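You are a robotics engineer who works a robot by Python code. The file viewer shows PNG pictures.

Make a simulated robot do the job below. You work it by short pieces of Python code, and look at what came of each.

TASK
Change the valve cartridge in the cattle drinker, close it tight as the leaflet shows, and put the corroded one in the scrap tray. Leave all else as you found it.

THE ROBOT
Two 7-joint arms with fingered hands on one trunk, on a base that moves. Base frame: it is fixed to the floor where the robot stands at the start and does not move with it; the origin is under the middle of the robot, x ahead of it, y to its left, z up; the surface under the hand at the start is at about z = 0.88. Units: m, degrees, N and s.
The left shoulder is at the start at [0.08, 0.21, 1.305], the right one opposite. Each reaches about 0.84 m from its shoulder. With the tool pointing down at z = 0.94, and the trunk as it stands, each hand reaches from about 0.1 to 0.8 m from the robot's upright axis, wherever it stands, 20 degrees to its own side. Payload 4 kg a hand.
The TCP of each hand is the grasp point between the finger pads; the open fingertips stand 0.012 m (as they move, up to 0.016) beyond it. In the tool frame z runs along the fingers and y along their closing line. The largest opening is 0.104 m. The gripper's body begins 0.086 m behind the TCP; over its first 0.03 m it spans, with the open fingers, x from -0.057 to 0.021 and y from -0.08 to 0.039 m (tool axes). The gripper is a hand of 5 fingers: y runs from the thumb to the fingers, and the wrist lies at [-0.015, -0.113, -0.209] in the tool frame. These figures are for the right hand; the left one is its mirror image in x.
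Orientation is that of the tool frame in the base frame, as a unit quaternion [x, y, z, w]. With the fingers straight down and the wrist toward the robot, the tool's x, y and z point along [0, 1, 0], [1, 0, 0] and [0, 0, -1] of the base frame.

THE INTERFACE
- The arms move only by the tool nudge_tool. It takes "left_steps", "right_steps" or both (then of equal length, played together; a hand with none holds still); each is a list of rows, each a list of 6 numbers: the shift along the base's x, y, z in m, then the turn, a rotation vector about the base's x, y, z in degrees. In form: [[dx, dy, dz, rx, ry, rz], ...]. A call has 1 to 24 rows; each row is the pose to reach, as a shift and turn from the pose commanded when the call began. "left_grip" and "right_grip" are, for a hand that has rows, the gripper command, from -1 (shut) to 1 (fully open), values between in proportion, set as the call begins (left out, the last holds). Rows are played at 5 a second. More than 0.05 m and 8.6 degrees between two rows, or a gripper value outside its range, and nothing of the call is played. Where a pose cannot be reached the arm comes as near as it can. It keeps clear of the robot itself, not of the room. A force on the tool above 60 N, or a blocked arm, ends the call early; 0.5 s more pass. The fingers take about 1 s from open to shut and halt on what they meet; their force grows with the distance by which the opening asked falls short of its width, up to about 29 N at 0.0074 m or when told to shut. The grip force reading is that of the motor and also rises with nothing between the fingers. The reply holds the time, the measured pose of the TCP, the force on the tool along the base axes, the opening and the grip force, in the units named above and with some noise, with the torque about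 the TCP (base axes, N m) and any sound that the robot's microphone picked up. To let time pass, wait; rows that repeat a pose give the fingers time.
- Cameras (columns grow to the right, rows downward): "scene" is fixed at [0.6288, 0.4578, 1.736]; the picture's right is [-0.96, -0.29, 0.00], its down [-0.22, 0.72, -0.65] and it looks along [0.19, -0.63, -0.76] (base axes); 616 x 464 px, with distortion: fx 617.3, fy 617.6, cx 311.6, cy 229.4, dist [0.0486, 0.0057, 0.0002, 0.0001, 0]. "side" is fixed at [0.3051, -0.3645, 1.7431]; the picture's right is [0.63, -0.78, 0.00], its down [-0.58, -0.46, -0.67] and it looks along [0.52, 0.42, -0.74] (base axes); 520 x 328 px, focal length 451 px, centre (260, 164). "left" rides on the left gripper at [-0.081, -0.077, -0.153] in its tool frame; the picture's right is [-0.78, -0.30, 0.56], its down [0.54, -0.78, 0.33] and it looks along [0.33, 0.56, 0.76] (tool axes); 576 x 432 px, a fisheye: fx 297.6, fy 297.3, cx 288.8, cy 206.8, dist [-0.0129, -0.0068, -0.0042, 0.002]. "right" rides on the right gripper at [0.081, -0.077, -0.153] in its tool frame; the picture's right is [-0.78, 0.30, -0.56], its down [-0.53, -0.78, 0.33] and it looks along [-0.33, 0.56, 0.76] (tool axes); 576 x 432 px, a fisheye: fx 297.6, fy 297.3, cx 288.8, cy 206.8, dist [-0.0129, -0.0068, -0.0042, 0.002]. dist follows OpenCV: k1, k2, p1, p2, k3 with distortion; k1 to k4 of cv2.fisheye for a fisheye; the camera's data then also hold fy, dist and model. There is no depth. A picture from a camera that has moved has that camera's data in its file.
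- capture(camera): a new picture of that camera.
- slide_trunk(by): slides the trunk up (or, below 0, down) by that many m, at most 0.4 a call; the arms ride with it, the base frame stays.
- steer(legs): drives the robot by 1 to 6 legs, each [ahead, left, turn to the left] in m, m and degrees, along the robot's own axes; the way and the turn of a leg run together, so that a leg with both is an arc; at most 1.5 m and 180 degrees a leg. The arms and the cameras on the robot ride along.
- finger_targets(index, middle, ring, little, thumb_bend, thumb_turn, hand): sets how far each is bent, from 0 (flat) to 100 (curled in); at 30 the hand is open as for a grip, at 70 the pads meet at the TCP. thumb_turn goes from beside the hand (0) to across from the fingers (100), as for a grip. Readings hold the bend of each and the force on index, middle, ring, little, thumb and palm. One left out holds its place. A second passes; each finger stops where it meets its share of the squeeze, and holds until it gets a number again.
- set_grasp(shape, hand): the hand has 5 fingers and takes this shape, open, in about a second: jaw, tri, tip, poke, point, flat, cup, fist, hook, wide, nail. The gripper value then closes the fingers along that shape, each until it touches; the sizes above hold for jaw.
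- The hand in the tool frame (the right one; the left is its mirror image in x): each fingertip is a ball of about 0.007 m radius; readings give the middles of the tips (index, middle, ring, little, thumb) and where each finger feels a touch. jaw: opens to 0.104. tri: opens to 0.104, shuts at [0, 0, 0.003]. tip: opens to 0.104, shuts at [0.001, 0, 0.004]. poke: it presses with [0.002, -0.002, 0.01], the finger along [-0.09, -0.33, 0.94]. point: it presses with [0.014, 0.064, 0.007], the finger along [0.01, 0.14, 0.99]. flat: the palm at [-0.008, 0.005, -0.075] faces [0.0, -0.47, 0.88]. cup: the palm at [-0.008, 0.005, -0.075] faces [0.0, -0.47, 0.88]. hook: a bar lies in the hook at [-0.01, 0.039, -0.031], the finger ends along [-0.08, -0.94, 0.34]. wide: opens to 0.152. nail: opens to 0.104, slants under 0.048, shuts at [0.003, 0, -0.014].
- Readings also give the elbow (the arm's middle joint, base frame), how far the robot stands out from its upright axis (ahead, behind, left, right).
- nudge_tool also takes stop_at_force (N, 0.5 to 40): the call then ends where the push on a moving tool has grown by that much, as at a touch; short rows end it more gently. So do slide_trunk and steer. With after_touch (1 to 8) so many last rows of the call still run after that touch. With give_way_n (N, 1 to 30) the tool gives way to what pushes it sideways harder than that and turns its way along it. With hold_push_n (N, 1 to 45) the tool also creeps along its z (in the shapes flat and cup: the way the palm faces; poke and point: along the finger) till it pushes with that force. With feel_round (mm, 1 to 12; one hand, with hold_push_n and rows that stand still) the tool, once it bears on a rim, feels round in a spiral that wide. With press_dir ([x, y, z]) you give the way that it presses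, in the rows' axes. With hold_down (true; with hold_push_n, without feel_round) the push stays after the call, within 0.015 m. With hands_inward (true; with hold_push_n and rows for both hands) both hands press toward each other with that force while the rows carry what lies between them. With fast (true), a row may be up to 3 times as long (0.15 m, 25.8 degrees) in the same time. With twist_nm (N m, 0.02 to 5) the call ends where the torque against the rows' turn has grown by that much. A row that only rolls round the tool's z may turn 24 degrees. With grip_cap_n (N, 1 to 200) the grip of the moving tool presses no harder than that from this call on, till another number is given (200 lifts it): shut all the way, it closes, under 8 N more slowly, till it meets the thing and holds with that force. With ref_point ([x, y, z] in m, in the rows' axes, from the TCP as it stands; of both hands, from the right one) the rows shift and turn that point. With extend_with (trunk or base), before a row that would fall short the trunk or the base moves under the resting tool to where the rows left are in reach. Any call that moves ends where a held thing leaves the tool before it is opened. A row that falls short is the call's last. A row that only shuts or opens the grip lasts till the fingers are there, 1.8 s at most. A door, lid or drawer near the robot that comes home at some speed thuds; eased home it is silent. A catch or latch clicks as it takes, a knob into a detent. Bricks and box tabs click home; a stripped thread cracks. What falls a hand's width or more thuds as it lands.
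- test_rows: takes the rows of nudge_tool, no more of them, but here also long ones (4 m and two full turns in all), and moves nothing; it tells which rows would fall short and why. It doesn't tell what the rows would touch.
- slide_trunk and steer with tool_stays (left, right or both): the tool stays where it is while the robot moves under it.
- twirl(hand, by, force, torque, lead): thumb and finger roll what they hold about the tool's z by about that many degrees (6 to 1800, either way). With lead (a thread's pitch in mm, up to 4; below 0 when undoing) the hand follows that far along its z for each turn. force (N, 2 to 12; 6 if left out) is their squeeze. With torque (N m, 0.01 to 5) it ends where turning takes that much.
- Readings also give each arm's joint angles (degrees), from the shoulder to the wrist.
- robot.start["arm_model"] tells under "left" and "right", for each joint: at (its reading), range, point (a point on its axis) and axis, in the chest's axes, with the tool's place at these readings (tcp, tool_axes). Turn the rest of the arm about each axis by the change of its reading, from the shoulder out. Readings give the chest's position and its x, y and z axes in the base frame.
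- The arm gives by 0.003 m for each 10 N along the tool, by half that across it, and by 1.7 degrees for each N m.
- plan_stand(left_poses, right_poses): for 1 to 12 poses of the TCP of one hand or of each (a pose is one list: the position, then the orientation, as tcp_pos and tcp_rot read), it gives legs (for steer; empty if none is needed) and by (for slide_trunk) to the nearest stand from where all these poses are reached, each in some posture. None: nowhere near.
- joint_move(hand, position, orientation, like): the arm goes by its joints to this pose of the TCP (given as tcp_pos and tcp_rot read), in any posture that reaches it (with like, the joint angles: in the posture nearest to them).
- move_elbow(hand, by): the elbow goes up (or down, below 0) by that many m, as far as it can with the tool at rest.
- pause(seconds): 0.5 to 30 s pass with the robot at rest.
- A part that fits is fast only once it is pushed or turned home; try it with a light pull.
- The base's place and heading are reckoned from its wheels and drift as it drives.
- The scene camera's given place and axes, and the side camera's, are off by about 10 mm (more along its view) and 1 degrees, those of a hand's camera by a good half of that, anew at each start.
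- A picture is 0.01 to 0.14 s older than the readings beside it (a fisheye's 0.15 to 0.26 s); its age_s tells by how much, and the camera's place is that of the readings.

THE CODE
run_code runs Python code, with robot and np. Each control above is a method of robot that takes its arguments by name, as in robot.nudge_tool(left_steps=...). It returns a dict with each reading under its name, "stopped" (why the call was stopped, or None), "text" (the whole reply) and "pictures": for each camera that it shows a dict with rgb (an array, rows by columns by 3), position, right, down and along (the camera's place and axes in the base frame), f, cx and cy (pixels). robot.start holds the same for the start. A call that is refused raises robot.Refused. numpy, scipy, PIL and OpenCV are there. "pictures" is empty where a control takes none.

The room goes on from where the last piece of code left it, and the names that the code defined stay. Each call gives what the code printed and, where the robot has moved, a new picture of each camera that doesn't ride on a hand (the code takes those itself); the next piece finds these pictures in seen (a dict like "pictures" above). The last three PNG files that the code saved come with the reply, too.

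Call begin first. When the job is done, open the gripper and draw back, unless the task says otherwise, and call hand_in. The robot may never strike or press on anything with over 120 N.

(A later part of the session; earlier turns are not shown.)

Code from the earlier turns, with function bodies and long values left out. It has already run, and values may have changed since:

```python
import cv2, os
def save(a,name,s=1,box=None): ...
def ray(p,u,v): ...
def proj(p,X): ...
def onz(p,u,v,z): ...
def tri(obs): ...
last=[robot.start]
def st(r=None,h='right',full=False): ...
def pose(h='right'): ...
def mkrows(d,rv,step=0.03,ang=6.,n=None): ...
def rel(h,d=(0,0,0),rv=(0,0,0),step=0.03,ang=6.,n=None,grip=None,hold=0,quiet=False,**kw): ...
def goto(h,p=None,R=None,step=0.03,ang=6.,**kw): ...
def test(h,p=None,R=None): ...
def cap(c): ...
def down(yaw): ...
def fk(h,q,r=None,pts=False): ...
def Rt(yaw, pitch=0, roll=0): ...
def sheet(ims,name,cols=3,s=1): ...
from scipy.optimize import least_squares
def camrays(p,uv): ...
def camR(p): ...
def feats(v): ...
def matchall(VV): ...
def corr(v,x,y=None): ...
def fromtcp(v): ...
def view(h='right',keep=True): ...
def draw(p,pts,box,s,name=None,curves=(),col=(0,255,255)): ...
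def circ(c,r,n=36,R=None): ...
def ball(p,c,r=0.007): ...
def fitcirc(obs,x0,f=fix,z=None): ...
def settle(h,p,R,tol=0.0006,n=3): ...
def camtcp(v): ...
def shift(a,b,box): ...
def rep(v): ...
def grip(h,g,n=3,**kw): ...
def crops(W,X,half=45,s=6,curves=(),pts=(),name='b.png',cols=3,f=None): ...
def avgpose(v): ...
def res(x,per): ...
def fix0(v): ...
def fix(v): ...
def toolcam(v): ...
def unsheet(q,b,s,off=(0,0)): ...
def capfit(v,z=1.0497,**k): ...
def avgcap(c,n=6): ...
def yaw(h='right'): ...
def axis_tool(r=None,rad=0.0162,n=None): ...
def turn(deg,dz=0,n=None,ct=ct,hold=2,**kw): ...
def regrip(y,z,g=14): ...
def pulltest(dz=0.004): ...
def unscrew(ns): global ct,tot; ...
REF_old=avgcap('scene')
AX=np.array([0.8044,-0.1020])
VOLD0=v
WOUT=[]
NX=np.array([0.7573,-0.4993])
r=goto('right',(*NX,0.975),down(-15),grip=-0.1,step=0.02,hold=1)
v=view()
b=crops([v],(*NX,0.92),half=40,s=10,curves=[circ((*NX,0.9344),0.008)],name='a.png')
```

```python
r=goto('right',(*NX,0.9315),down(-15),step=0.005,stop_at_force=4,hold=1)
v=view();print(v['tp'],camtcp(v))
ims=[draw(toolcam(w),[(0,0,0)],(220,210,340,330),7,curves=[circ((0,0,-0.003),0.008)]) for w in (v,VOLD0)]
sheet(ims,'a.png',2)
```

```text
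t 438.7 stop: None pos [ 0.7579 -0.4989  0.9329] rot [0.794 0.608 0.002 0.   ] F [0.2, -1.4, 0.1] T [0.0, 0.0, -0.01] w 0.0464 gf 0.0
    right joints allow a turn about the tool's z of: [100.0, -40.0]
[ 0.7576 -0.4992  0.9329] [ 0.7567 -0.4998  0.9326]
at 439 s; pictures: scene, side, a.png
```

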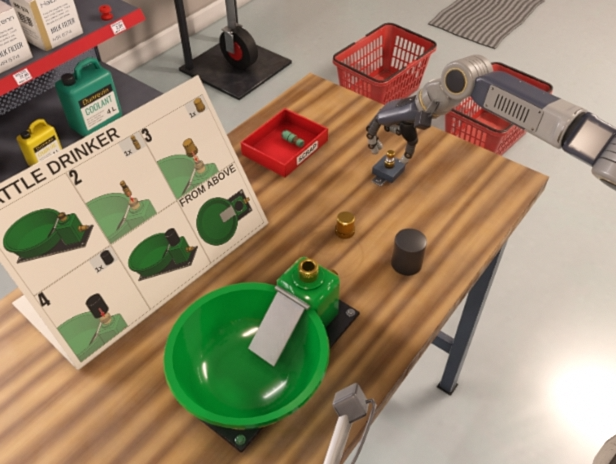

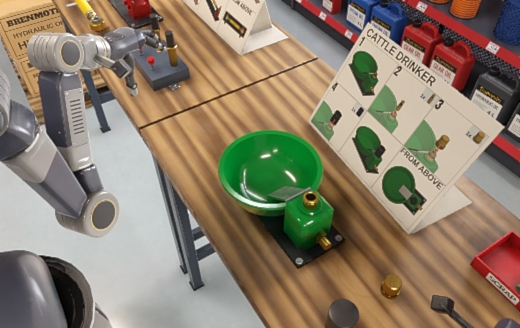

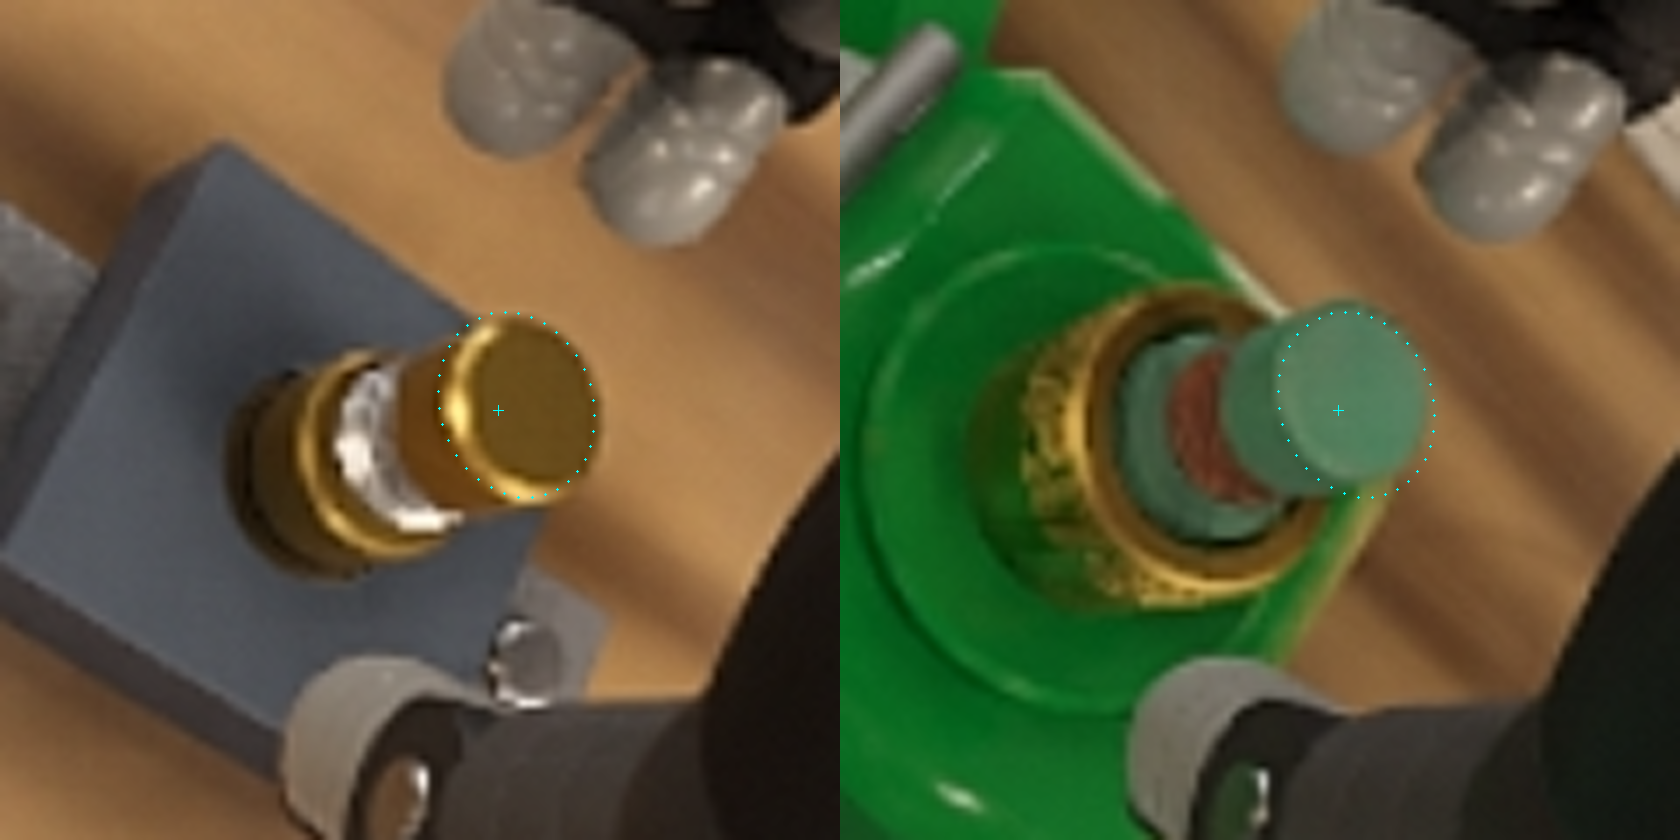

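```python
r=grip('right',-1,n=5,grip_cap_n=9)
v=view();VN1=v;print(last[0]['right_mean force'])
ims=[draw(toolcam(v),[(0,0,0)],(200,215,330,325),6)]
for dz in (0.01,0.03):
    r=rel('right',(0,0,dz),step=0.002,stop_at_force=5,hold=2);print(r['right_touch'],r.get('right_mean force'),r['right_finger forces'])
    v=view();ims.append(draw(toolcam(v),[(0,0,0)],(200,215,330,325),6))
    if r['stopped']: break
ims.append(draw(toolcam(WOUT[-1]),[(0,0,0)],(200,215,330,325),6))
sheet(ims,'a.png',2)
```

```text
t 441.9 stop: None pos [ 0.7574 -0.4992  0.9328] rot [0.794 0.608 0.002 0.   ] F [-0.7, 0.0, -1.3] T [0.01, 0.0, 0.02] w 0.0078 gf 6.1
    right joints allow a turn about the tool's z of: [100.0, -40.0]
   tips [[0.0084, 0.0096, 0.0041], [-0.0086, 0.0107, 0.0037], [-0.0247, -0.0069, -0.0621], [-0.0354, -0.0069, -0.0673], [-0.0003, -0.0124, 0.0033]] ff [2.6, 4.0, 0.0, 0.0, 6.0, 0.1] [('right_touch', [[0.0055, 0.0069, 0.0036], [-0.0053, 0.007, 0.0038], None, None, [0.0011, -0.0068, 0.0032]])]
[-0.34, -0.22, 0.22]
t 444.2 stop: None pos [ 0.7579 -0.4988  0.9421] rot [0.794 0.608 0.002 0.   ] F [-1.2, 0.4, -1.6] T [0.0, 0.05, -0.01] w 0.0087 gf 9.3
    right joints allow a turn about the tool's z of: [100.0, -40.0]
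[[0.0053, 0.0072, 0.0026], [-0.0055, 0.0071, 0.0023], None, None, [0.0004, -0.0064, 0.0029]] [-0.4, 0.05, -0.96] [3.2, 5.1, 0.0, 0.0, 8.4, 0.1]
t 448.4 stop: None pos [ 0.7578 -0.5006  0.9723] rot [0.794 0.608 0.002 0.   ] F [-0.2, 0.5, -0.9] T [-0.02, 0.01, -0.01] w 0.0099 gf 8.6
    right joints allow a turn about the tool's z of: [110.0, -40.0]
[[0.0052, 0.0064, 0.0031], [-0.0047, 0.0074, 0.004], None, None, [0.0009, -0.0068, 0.0031]] [-0.38, 0.13, -0.76] [3.4, 6.6, 0.1, 0.0, 7.9, 0.0]
at 449 s; pictures: scene, side, a.png
```

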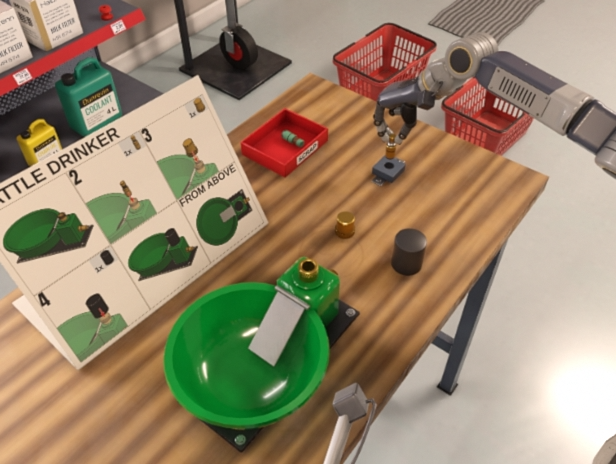

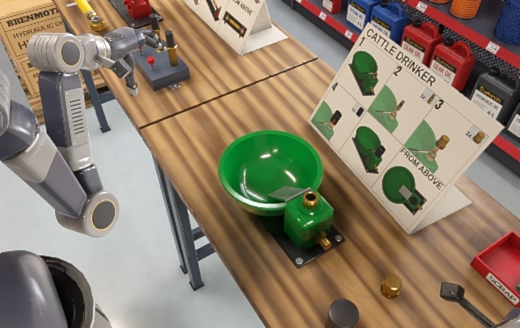

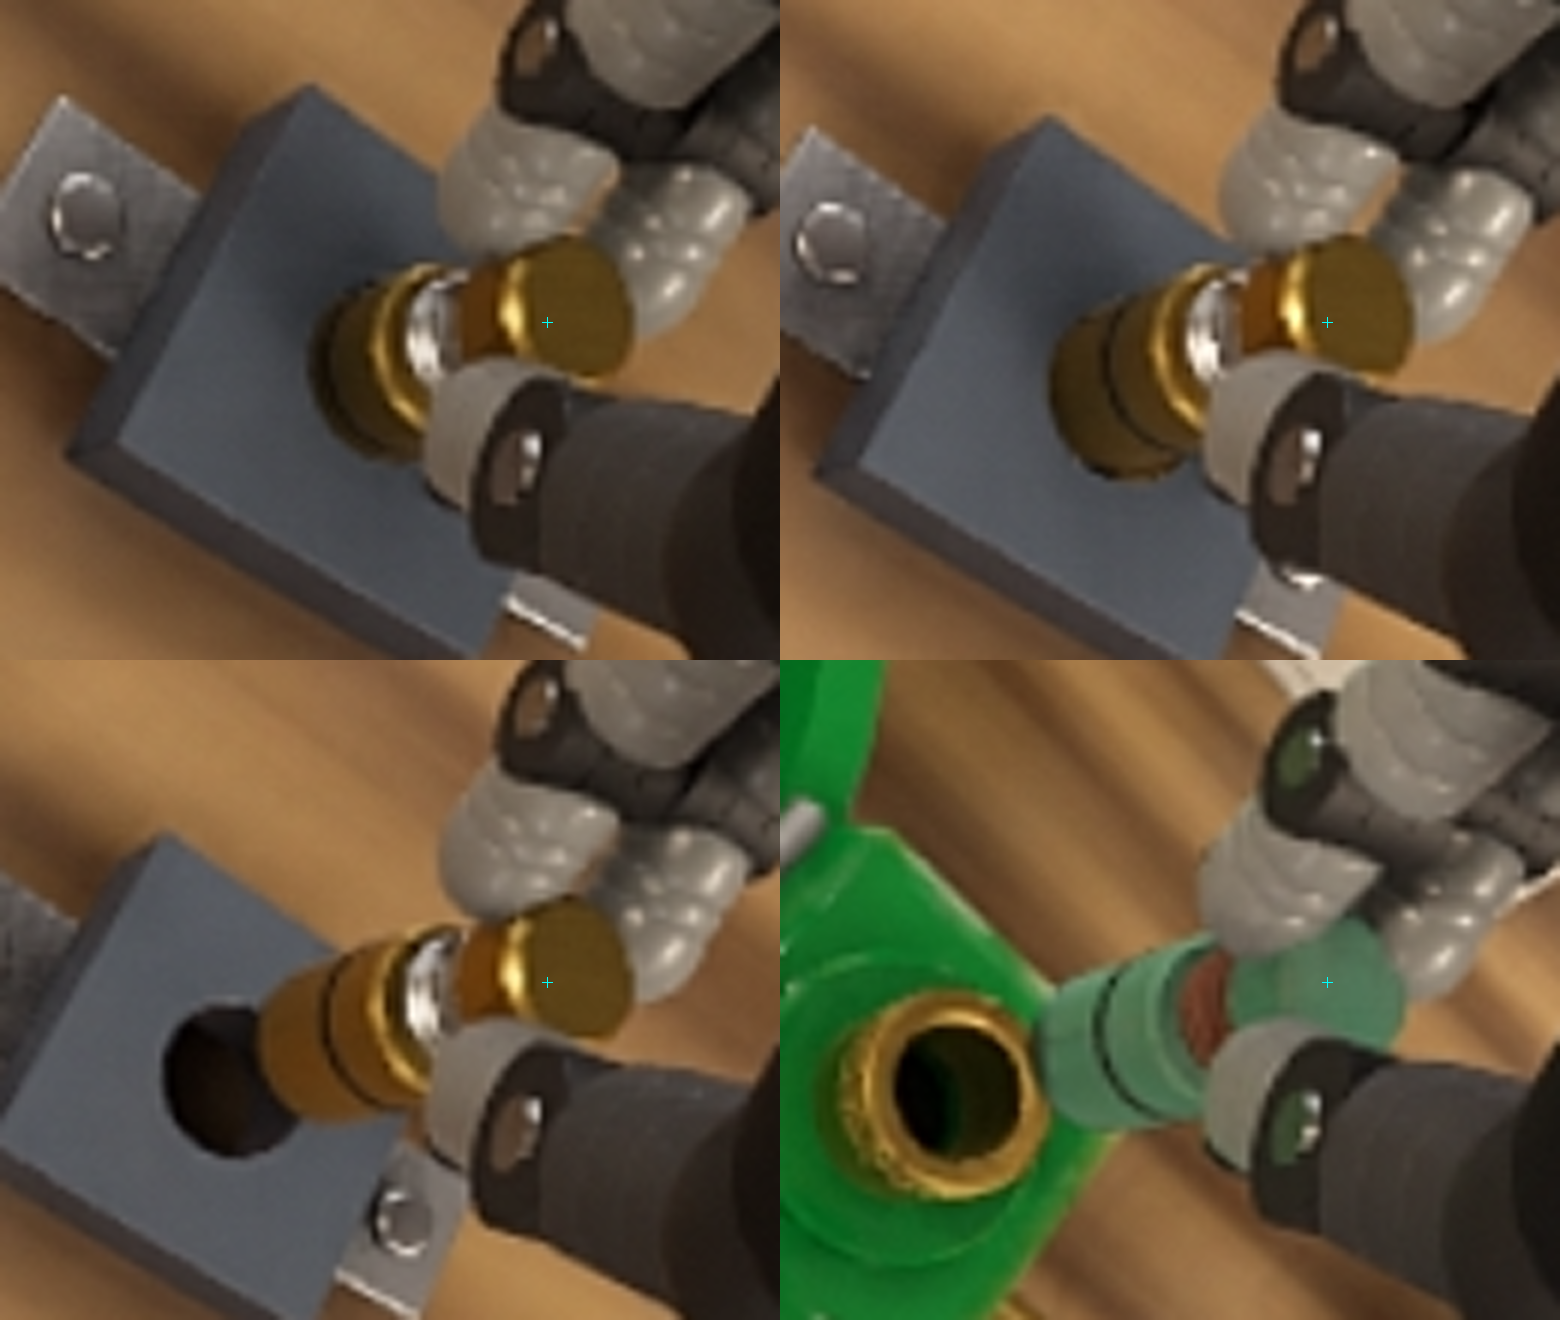

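```python
r=rel('right',(0,0,0.15),step=0.015,quiet=True)
goto('right',(*AX,1.12),down(-5),step=0.02,quiet=True)
r=goto('right',(0.8042,-0.1017,1.085),down(-5),step=0.005,stop_at_force=3,hold=1)
v=view();print(v['tp'],camtcp(v),WOUT[2]['tp'],camtcp(WOUT[2]),last[0]['right_joint angles'])
ims=[draw(toolcam(w),[],(200,230,310,320),8) for w in (v,WOUT[2])]
sheet(ims,'a.png',2)
sc=avgcap('scene',3);save(sc['rgb'],'b.png',10,(275,215,345,295))
```

```text
t 458.7 stop: None pos [ 0.8068 -0.1018  1.0813] rot [0.737 0.676 0.    0.001] F [0.5, -0.3, -1.4] T [-0.03, -0.05, -0.01] w 0.0068 gf 8.8
    right joints allow a turn about the tool's z of: [130.0, -130.0]
[ 0.8068 -0.1019  1.0815] [ 0.8057 -0.1015  1.0821] [ 0.8042 -0.1015  1.0846] [ 0.804  -0.101   1.0854] [20.5, 65.9, -67.6, 91.2, 38.7, -83.6, 42.2]
at 461 s; pictures: scene, side, a.png, b.png
```

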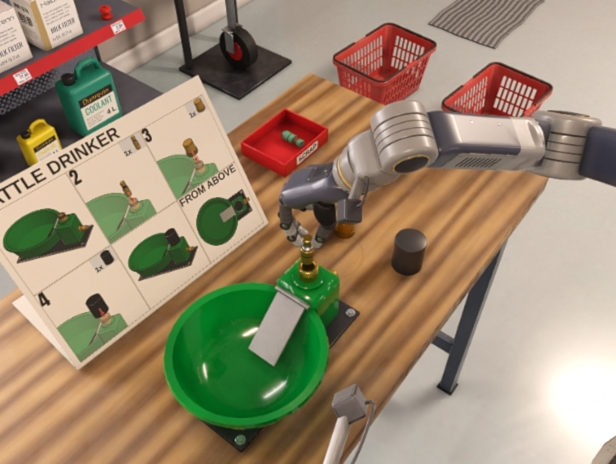

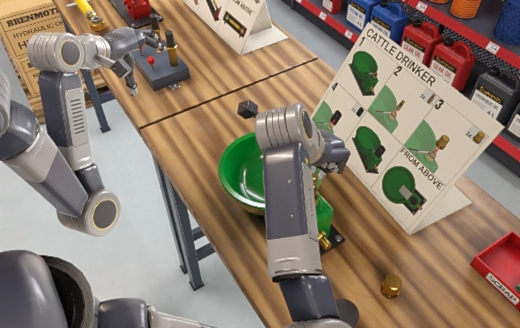

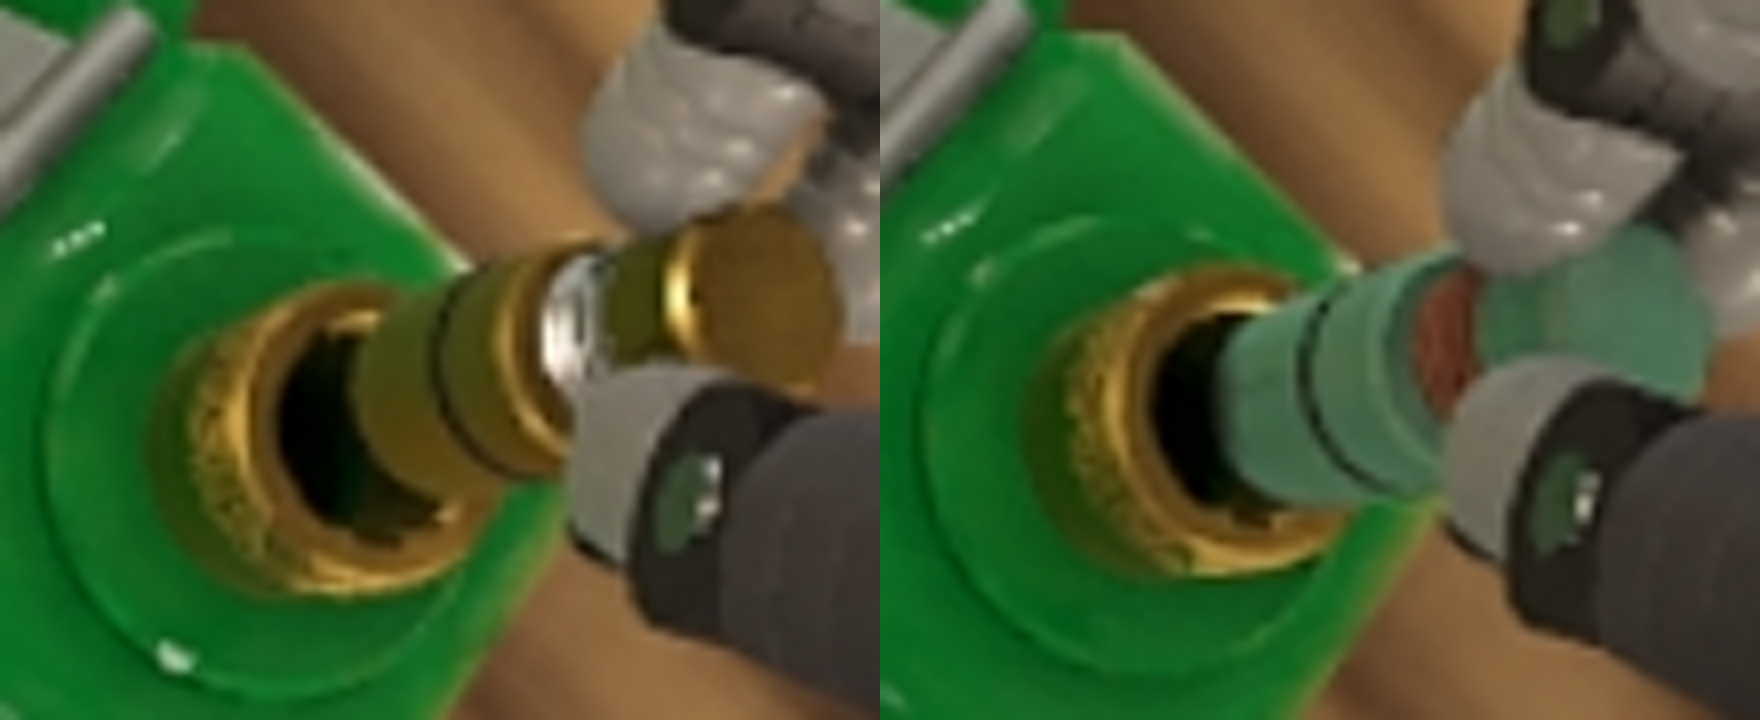

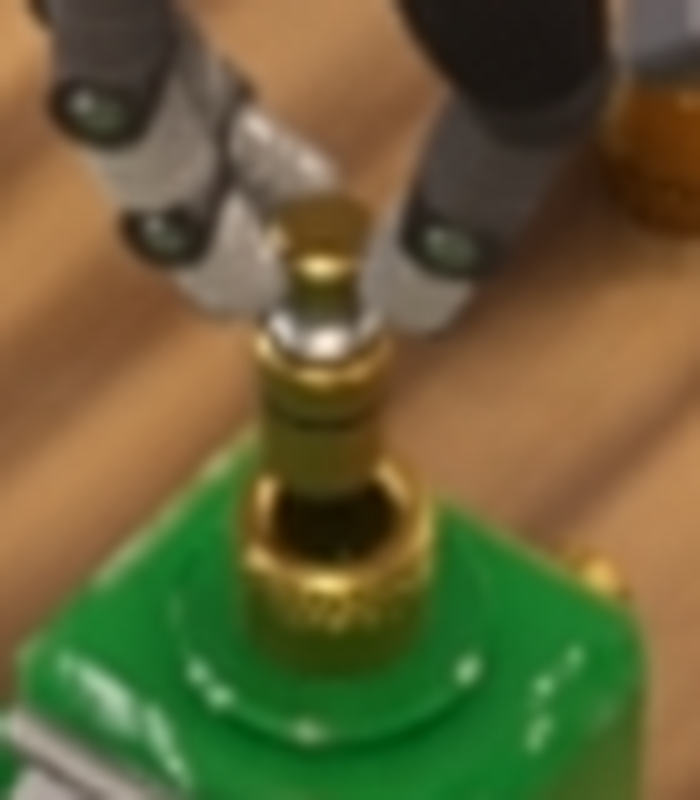

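```python
VI=v
b=(200,230)
def fitfix(v,pts,z,r,x0=(0,0)):
    t=toolcam(v)
    s=least_squares(lambda x:[np.linalg.norm(onz(t,*u,z)[:2]-x)-r for u in pts],x0,x_scale=0.001);return s.x*1000,np.round(s.fun*1000,1)
def fitz(v,pts,r,x0):
    t=toolcam(v)
    s=least_squares(lambda x:[np.linalg.norm(onz(t,*u,x[2])[:2]-x[:2])-r for u in pts],x0,x_scale=0.001);return s.x*1000,np.round(s.fun*1000,1)
U=lambda L,off=(0,0):[unsheet(q,b,8,off) for q in L]
for name,w,off,ring,bor,end in [('new',VI,(0,0),[(455,285),(437,340),(445,400),(475,452),(520,478)],[(278,420),(293,355),(330,322),(305,500),(370,540)],[(380,305),(352,365),(375,445),(420,492)]),
        ('old',WOUT[2],(880,0),[(1325,305),(1302,370),(1312,425),(1345,475),(1385,497)],[(1152,405),(1168,345),(1215,312),(1175,480),(1240,522)],[(1240,325),(1215,380),(1230,455),(1280,500)])]:
    zt=w['tp'][2]
    print(name,'bore',fitfix(w,U(bor,off),zt-1.0245,0.0105),'ring',fitfix(w,U(ring,off),0.032,0.0096),'end',fitfix(w,U(end,off),0.047,0.0096))
# old cartridge while it was still in the bore, as a check on heights
for w in WOUT[:2]: print(w['tp'])
ims=[draw(toolcam(w),[],(200,230,310,320),8,curves=[circ((0,0,0.032),0.0096),circ((0,0,0.048),0.0096),circ((0,0,w['tp'][2]-1.0245),0.0105)]) for w in (VI,WOUT[2],WOUT[1],WOUT[0])]
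sheet(ims,'a.png',2)
```

```text
new bore (array([ 0.6412, -1.445 ]), array([-0.3,  0.1,  0.3,  0. ,  0.4])) ring (array([-1.0822,  1.458 ]), array([ 0.4, -0.1, -0.3,  0.1,  0.3])) end (array([-0.4211,  1.5086]), array([ 0.3,  0. , -0.4,  0.5]))
old bore (array([0.4244, 0.4412]), array([-0.1,  0.1, -0. ,  0. ,  0. ])) ring (array([-0.6473, -0.7625]), array([ 0.2, -0.1, -0.2,  0.1,  0.2])) end (array([ 0.6013, -0.4694]), array([ 0., -0.,  0.,  0.]))
[ 0.8041 -0.1019  1.0656]
[ 0.8051 -0.1013  1.0746]
at 461 s; pictures: a.png
```

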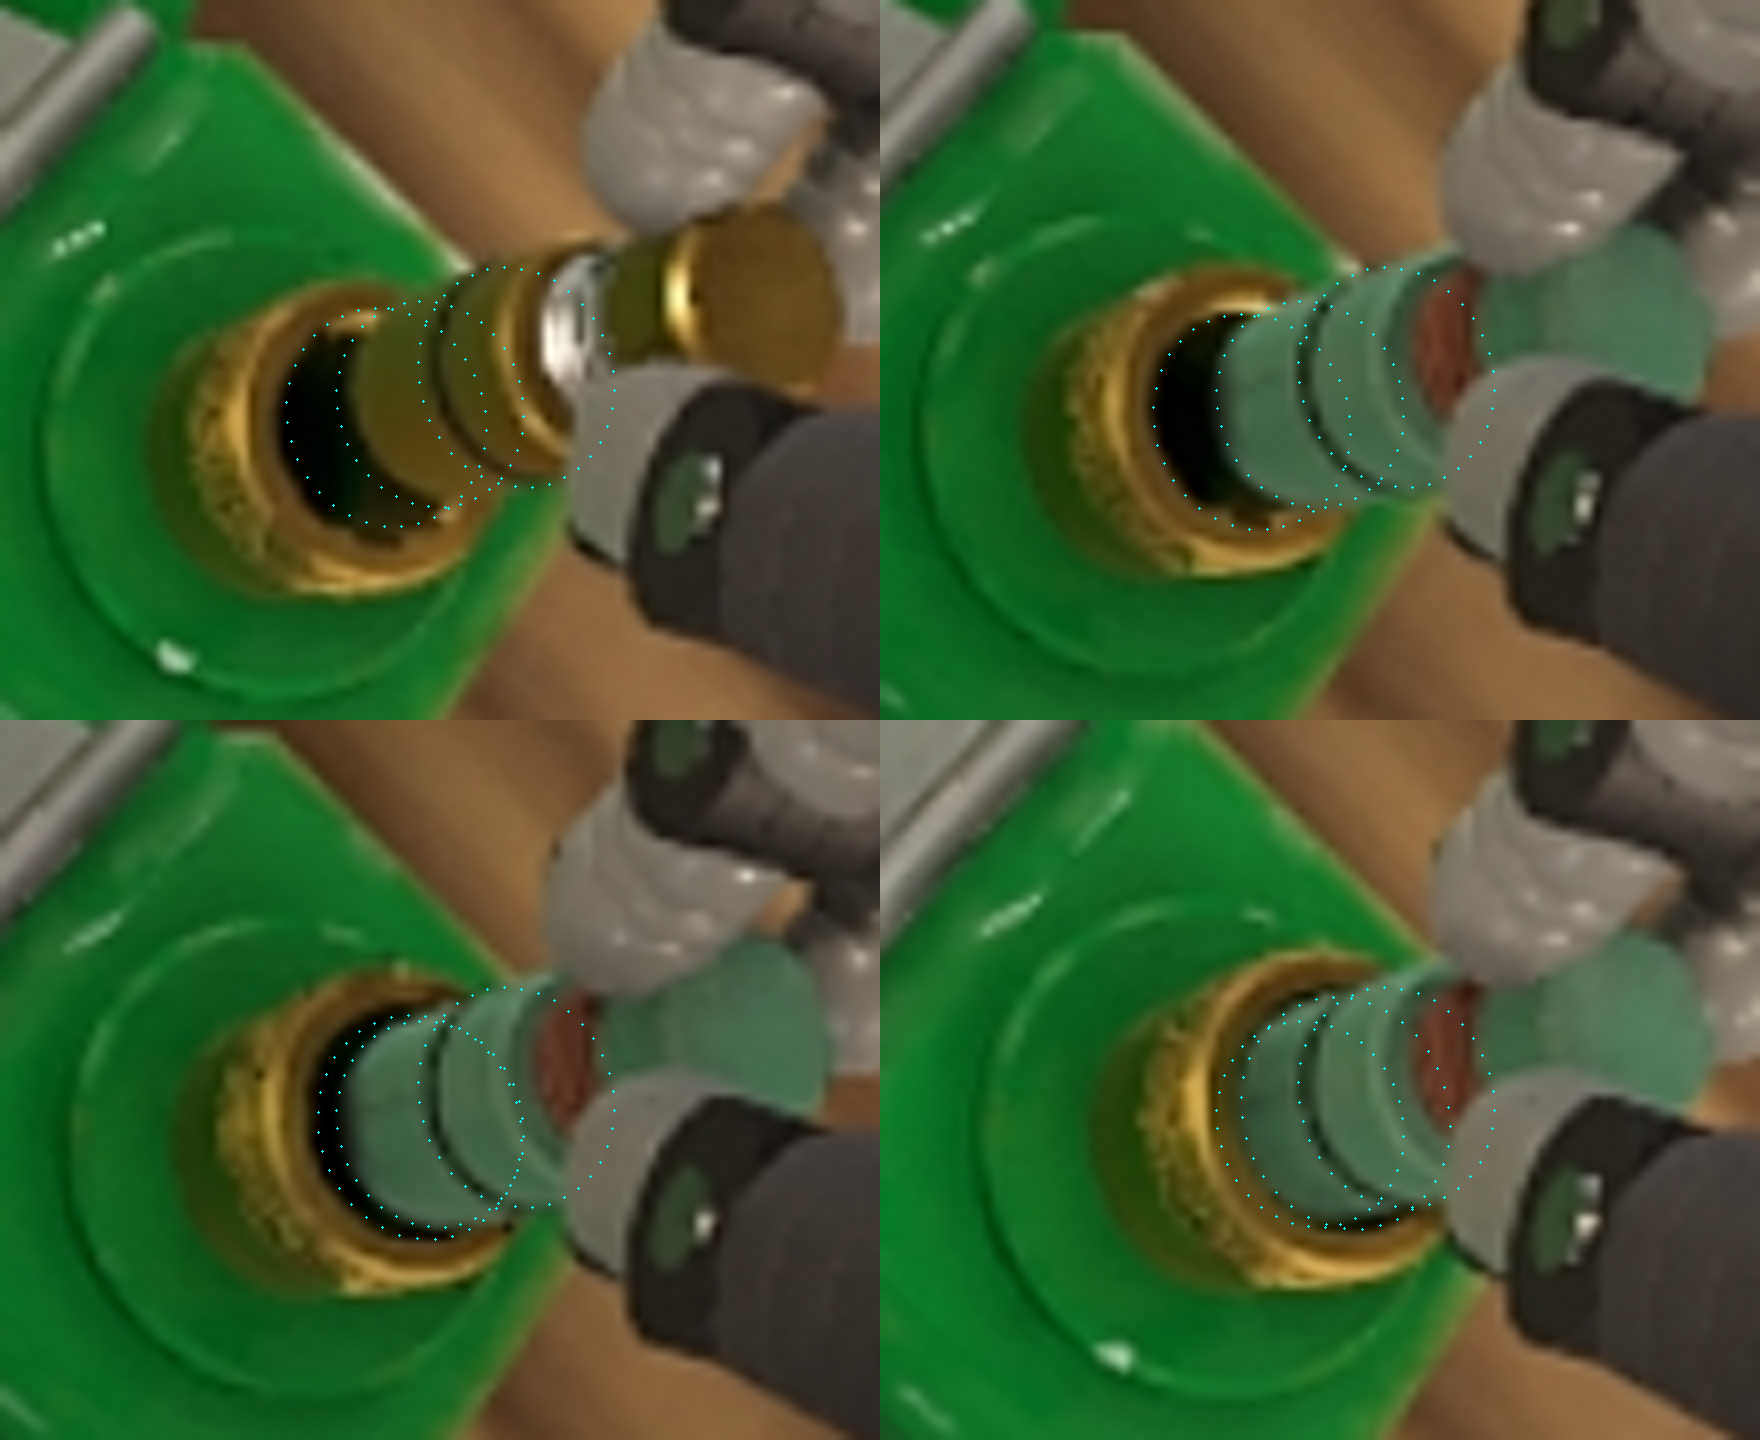

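```python
r=rel('right',(-0.0024,0.0008,-0.004),n=3,hold=2,stop_at_force=3)
def look2(name='a.png',ref=None):
    v=view();print(v['tp'],camtcp(v),last[0]['right_mean force'])
    a=draw(toolcam(v),[],(200,225,310,325),8)
    sc=avgcap('scene',3);c=cv2.resize(sc['rgb'][215:295,275:345],None,fx=10,fy=10,interpolation=cv2.INTER_CUBIC)
    save(np.hstack([a,c]),name);return v
v=look2()
```

```text
t 462.2 stop: None pos [ 0.803  -0.0997  1.0783] rot [0.737 0.676 0.    0.001] F [0.7, 0.1, -0.9] T [-0.03, 0.01, -0.01] w 0.0069 gf 8.8
    right joints allow a turn about the tool's z of: [130.0, -140.0]
[ 0.803  -0.0997  1.0783] [ 0.8037 -0.0996  1.0796] [0.13, 0.12, -0.45]
at 464 s; pictures: scene, side, a.png
```

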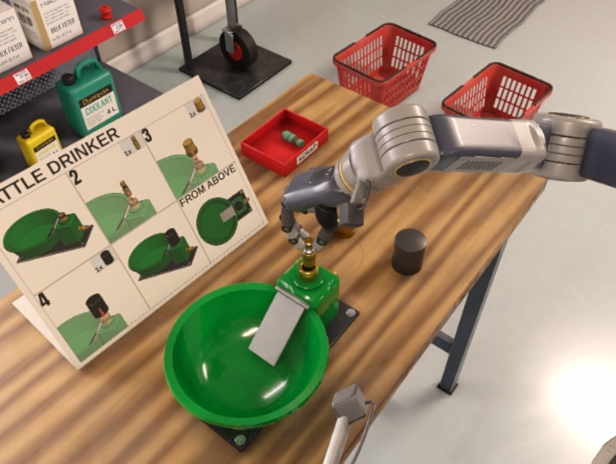

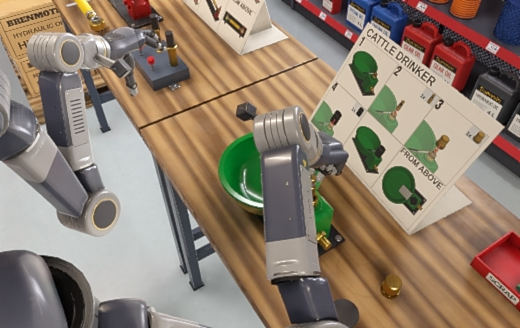

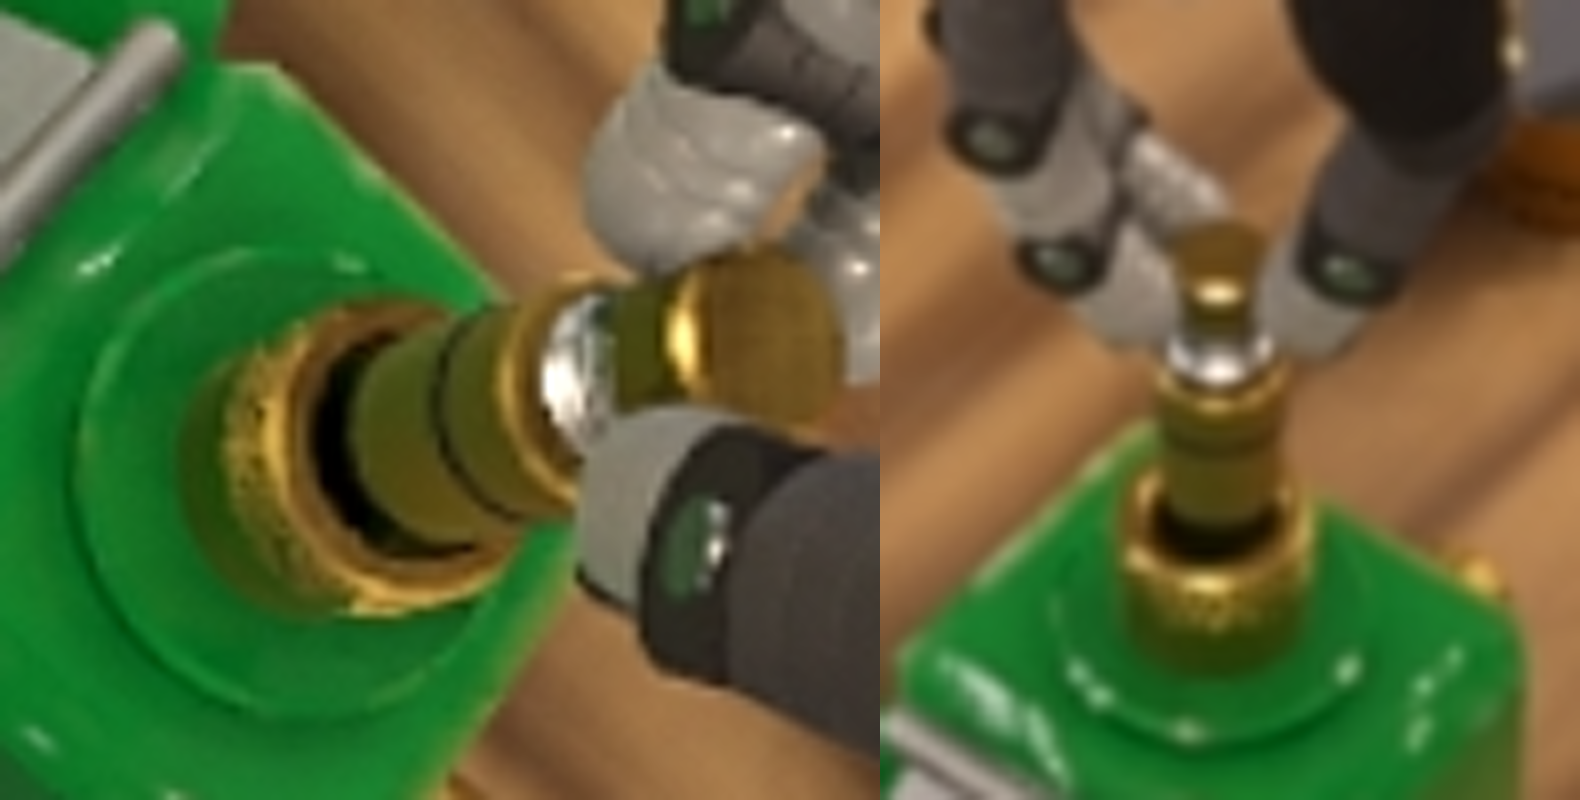

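```python
r=rel('right',(0,-0.0004,-0.016),step=0.001,hold=2,stop_at_force=3)
v=look2()
```

```text
t 467.7 stop: stopped in row 15 (right hand): the force on the tool changed by as much as was asked; the commanded pose now lies on the row's line, as far along as the tool got pos [ 0.8018 -0.0991  1.0692] rot [0.737 0.676 0.001 0.002] F [2.0, -0.7, -1.0] T [-0.01, -0.05, 0.01] w 0.0074 gf 9.4
    right joints allow a turn about the tool's z of: [130.0, -140.0] | stopped in row 15 (right hand): the force on the tool changed by as much as was asked; the commanded pose now lies on the row's line, as far along as the tool got
[ 0.8019 -0.0992  1.0694] [ 0.8029 -0.1     1.0693] [0.5, -0.42, -1.18]
at 470 s; pictures: scene, side, a.png
```

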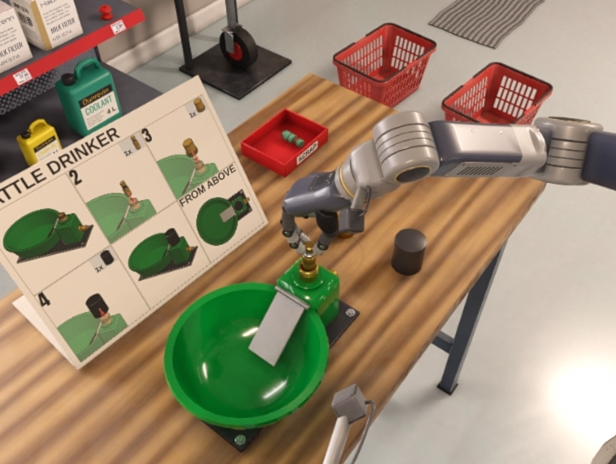

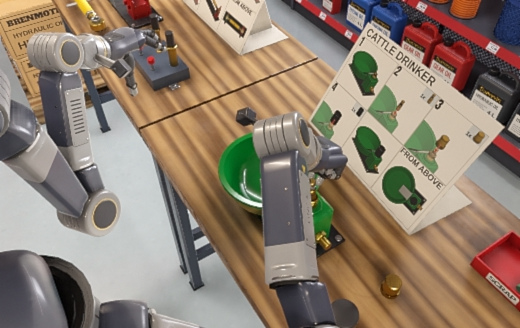

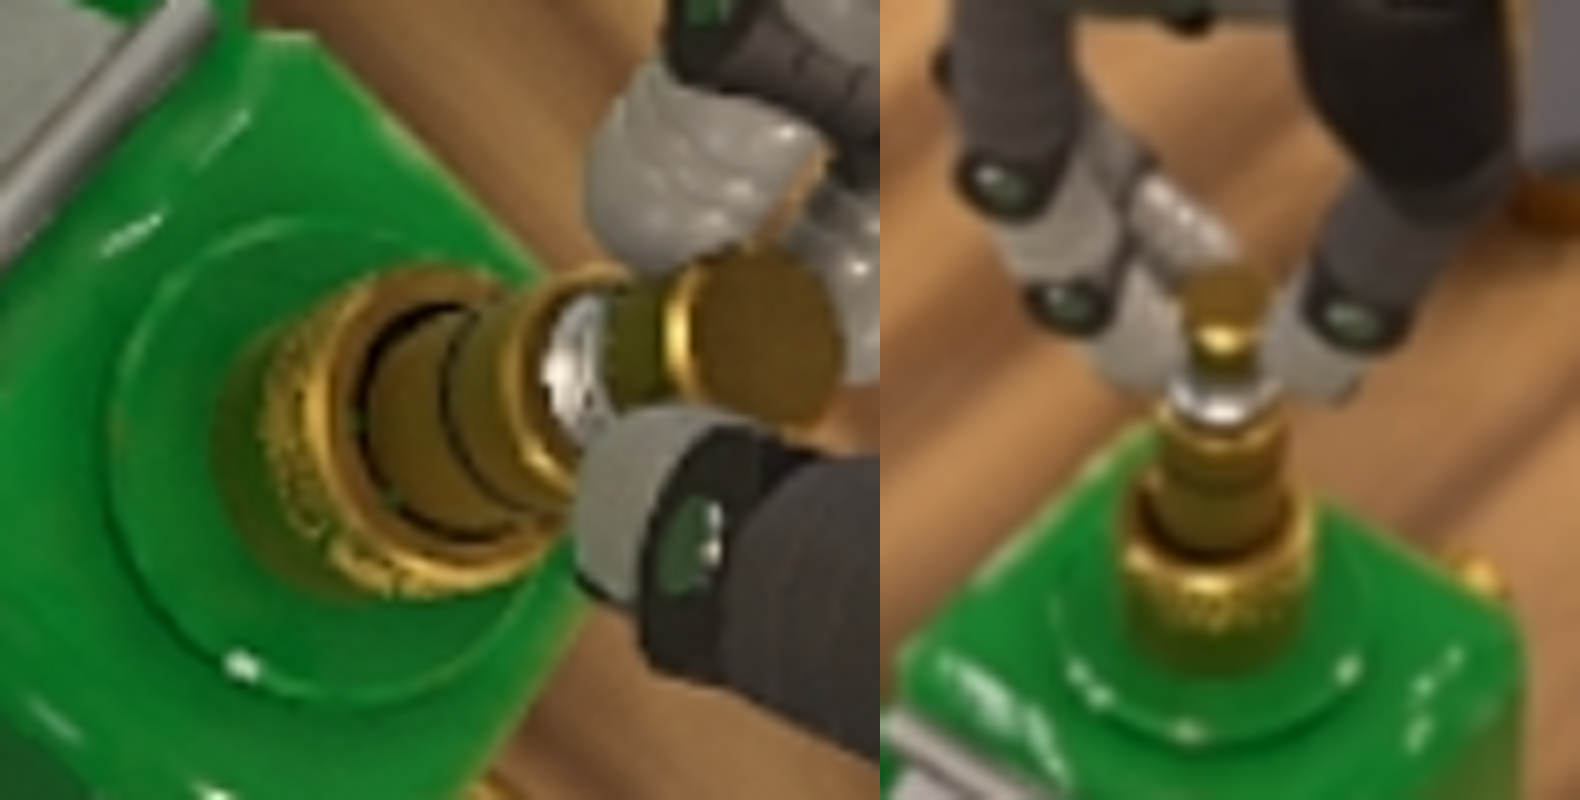

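```python
r=rel('right',(0.0012,-0.0012,0.0),n=1,hold=2)
r=rel('right',(0,0,-0.012),step=0.001,hold=2,stop_at_force=3)
v=look2()
```

```text
t 470.4 stop: None pos [ 0.8027 -0.1024  1.0682] rot [0.737 0.676 0.001 0.001] F [0.8, -0.7, -1.3] T [-0.03, 0.0, 0.0] w 0.0081 gf 9.3
    right joints allow a turn about the tool's z of: [130.0, -140.0]
t 473.4 stop: None pos [ 0.8053 -0.1013  1.0566] rot [0.737 0.676 0.    0.001] F [-0.1, 0.4, -0.9] T [-0.01, -0.01, 0.02] w 0.0072 gf 8.9
    right joints allow a turn about the tool's z of: [130.0, -140.0]
[ 0.8053 -0.1013  1.0567] [ 0.8046 -0.1024  1.0566] [-0.16, -0.32, -0.88]
at 475 s; pictures: scene, side, a.png
```

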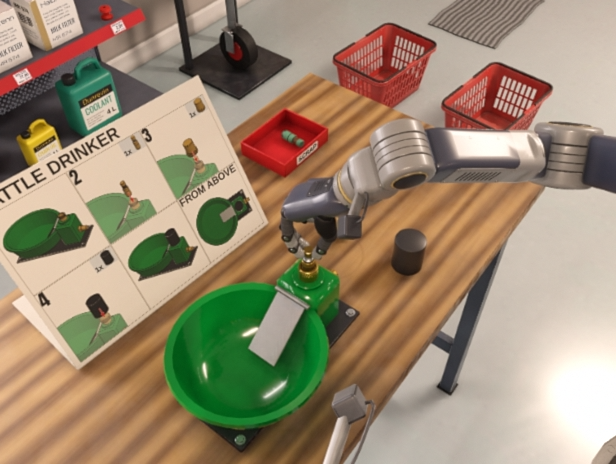

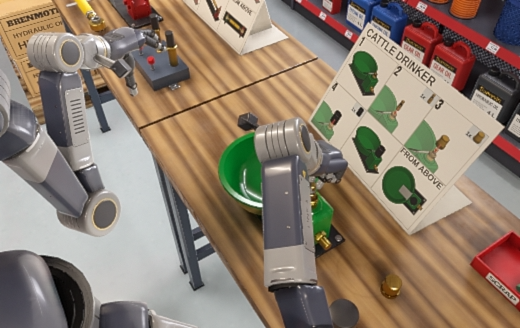

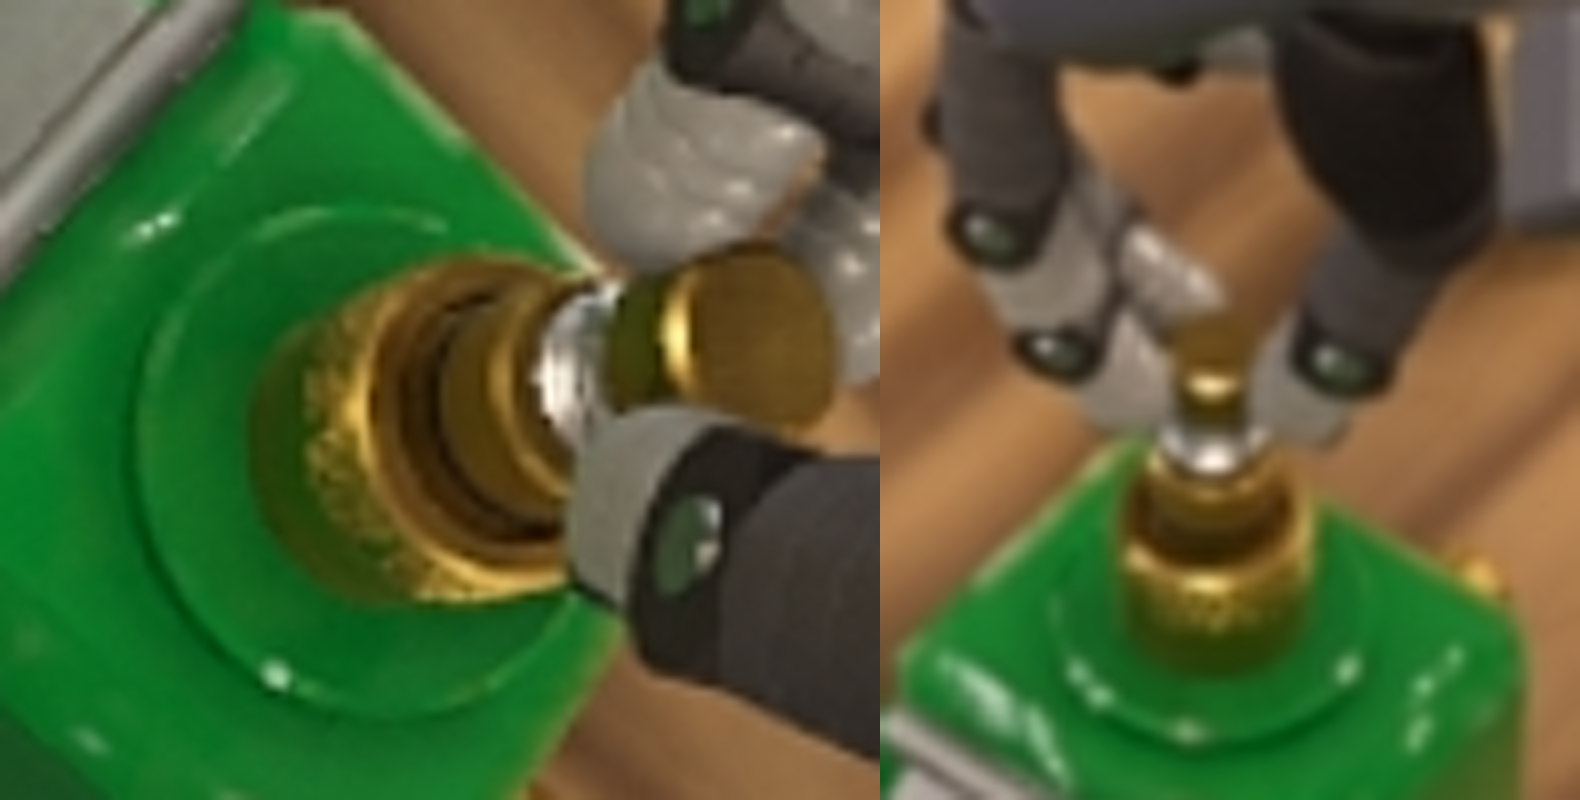

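```python
r=rel('right',(-0.0004,0,-0.018),step=0.001,hold=2,stop_at_force=5)
v=look2()
```

```text
t 479.7 stop: stopped in row 19 (right hand): the force on the tool changed by as much as was asked; the commanded pose now lies on the row's line, as far along as the tool got pos [ 0.8039 -0.1017  1.0421] rot [0.737 0.676 0.    0.001] F [-0.1, 0.0, 0.5] T [0.03, 0.01, -0.01] w 0.0081 gf 9.0
    right joints allow a turn about the tool's z of: [130.0, -140.0] | stopped in row 19 (right hand): the force on the tool changed by as much as was asked; the commanded pose now lies on the row's line, as far along as the tool got
[ 0.8035 -0.1018  1.0423] [ 0.8042 -0.1022  1.0425] [0.7, 0.2, 0.42]
at 482 s; pictures: scene, side, a.png
```

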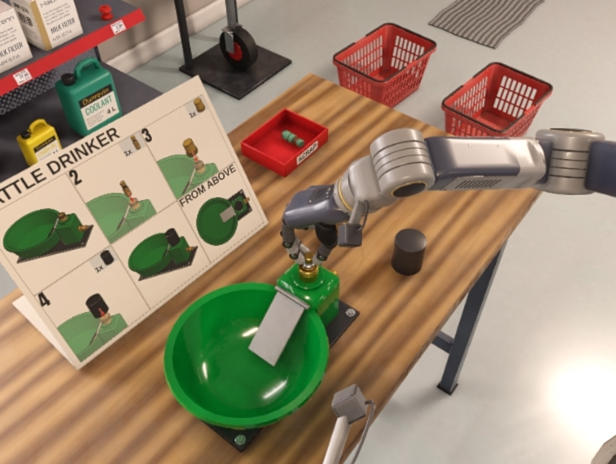

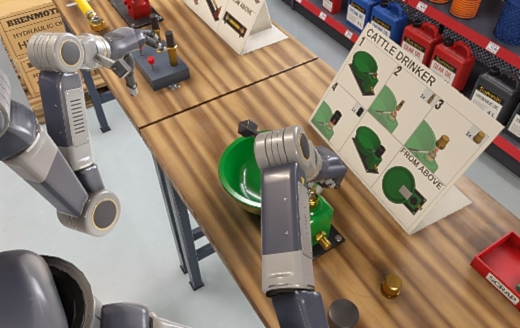

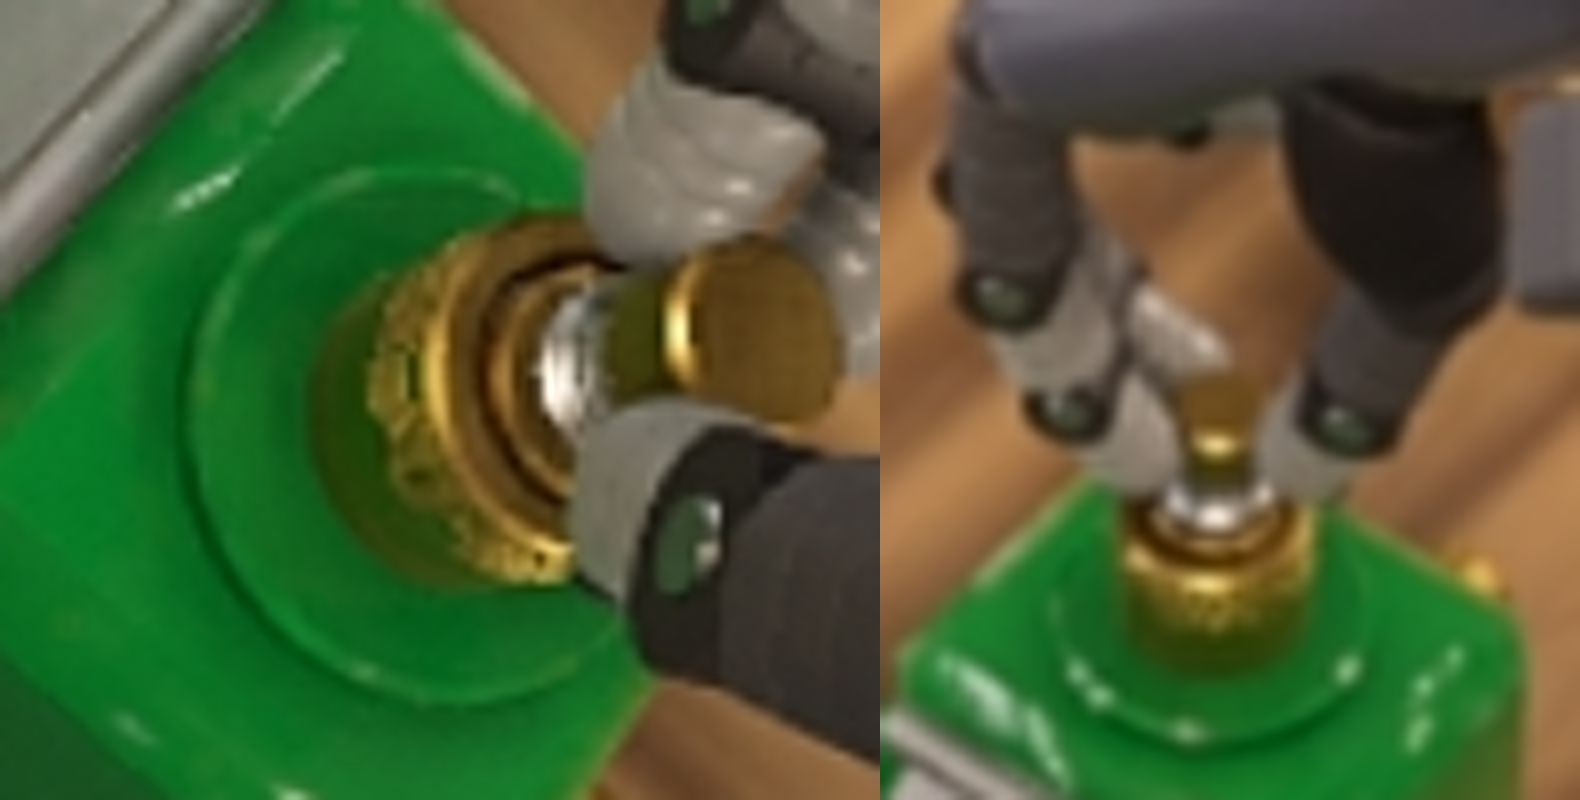

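```python
r=grip('right',-0.1,n=4)
v=view();a1=[draw(toolcam(w),[],(220,210,340,330),6) for w in (v,VOLD0)];sheet(a1,'b.png',2)
r=rel('right',(0,0,0.05),step=0.01,quiet=True)
goto('right',(0.80,-0.31,1.09),down(13),quiet=True)
NEW=avgcap('scene')
f=lambda p:cv2.resize(p['rgb'][240:295,285:335],None,fx=14,fy=14,interpolation=cv2.INTER_CUBIC)
sheet([f(NEW),f(REF_old)],'a.png',2)
```

```text
t 483.9 stop: None pos [ 0.8032 -0.1017  1.043 ] rot [0.737 0.676 0.001 0.002] F [0.0, -0.2, -0.5] T [0.0, 0.04, 0.01] w 0.0462 gf 0.1
    right joints allow a turn about the tool's z of: [130.0, -140.0]
   tips [[0.0096, 0.0292, 0.0034], [-0.0092, 0.0312, 0.0038], [-0.0257, -0.0071, -0.0552], [-0.0356, -0.0081, -0.0624], [0.0006, -0.0307, 0.003]] ff [0.0, 0.0, 0.0, 0.1, 0.0, 0.0] []
at 491 s; pictures: scene, side, b.png, a.png
```

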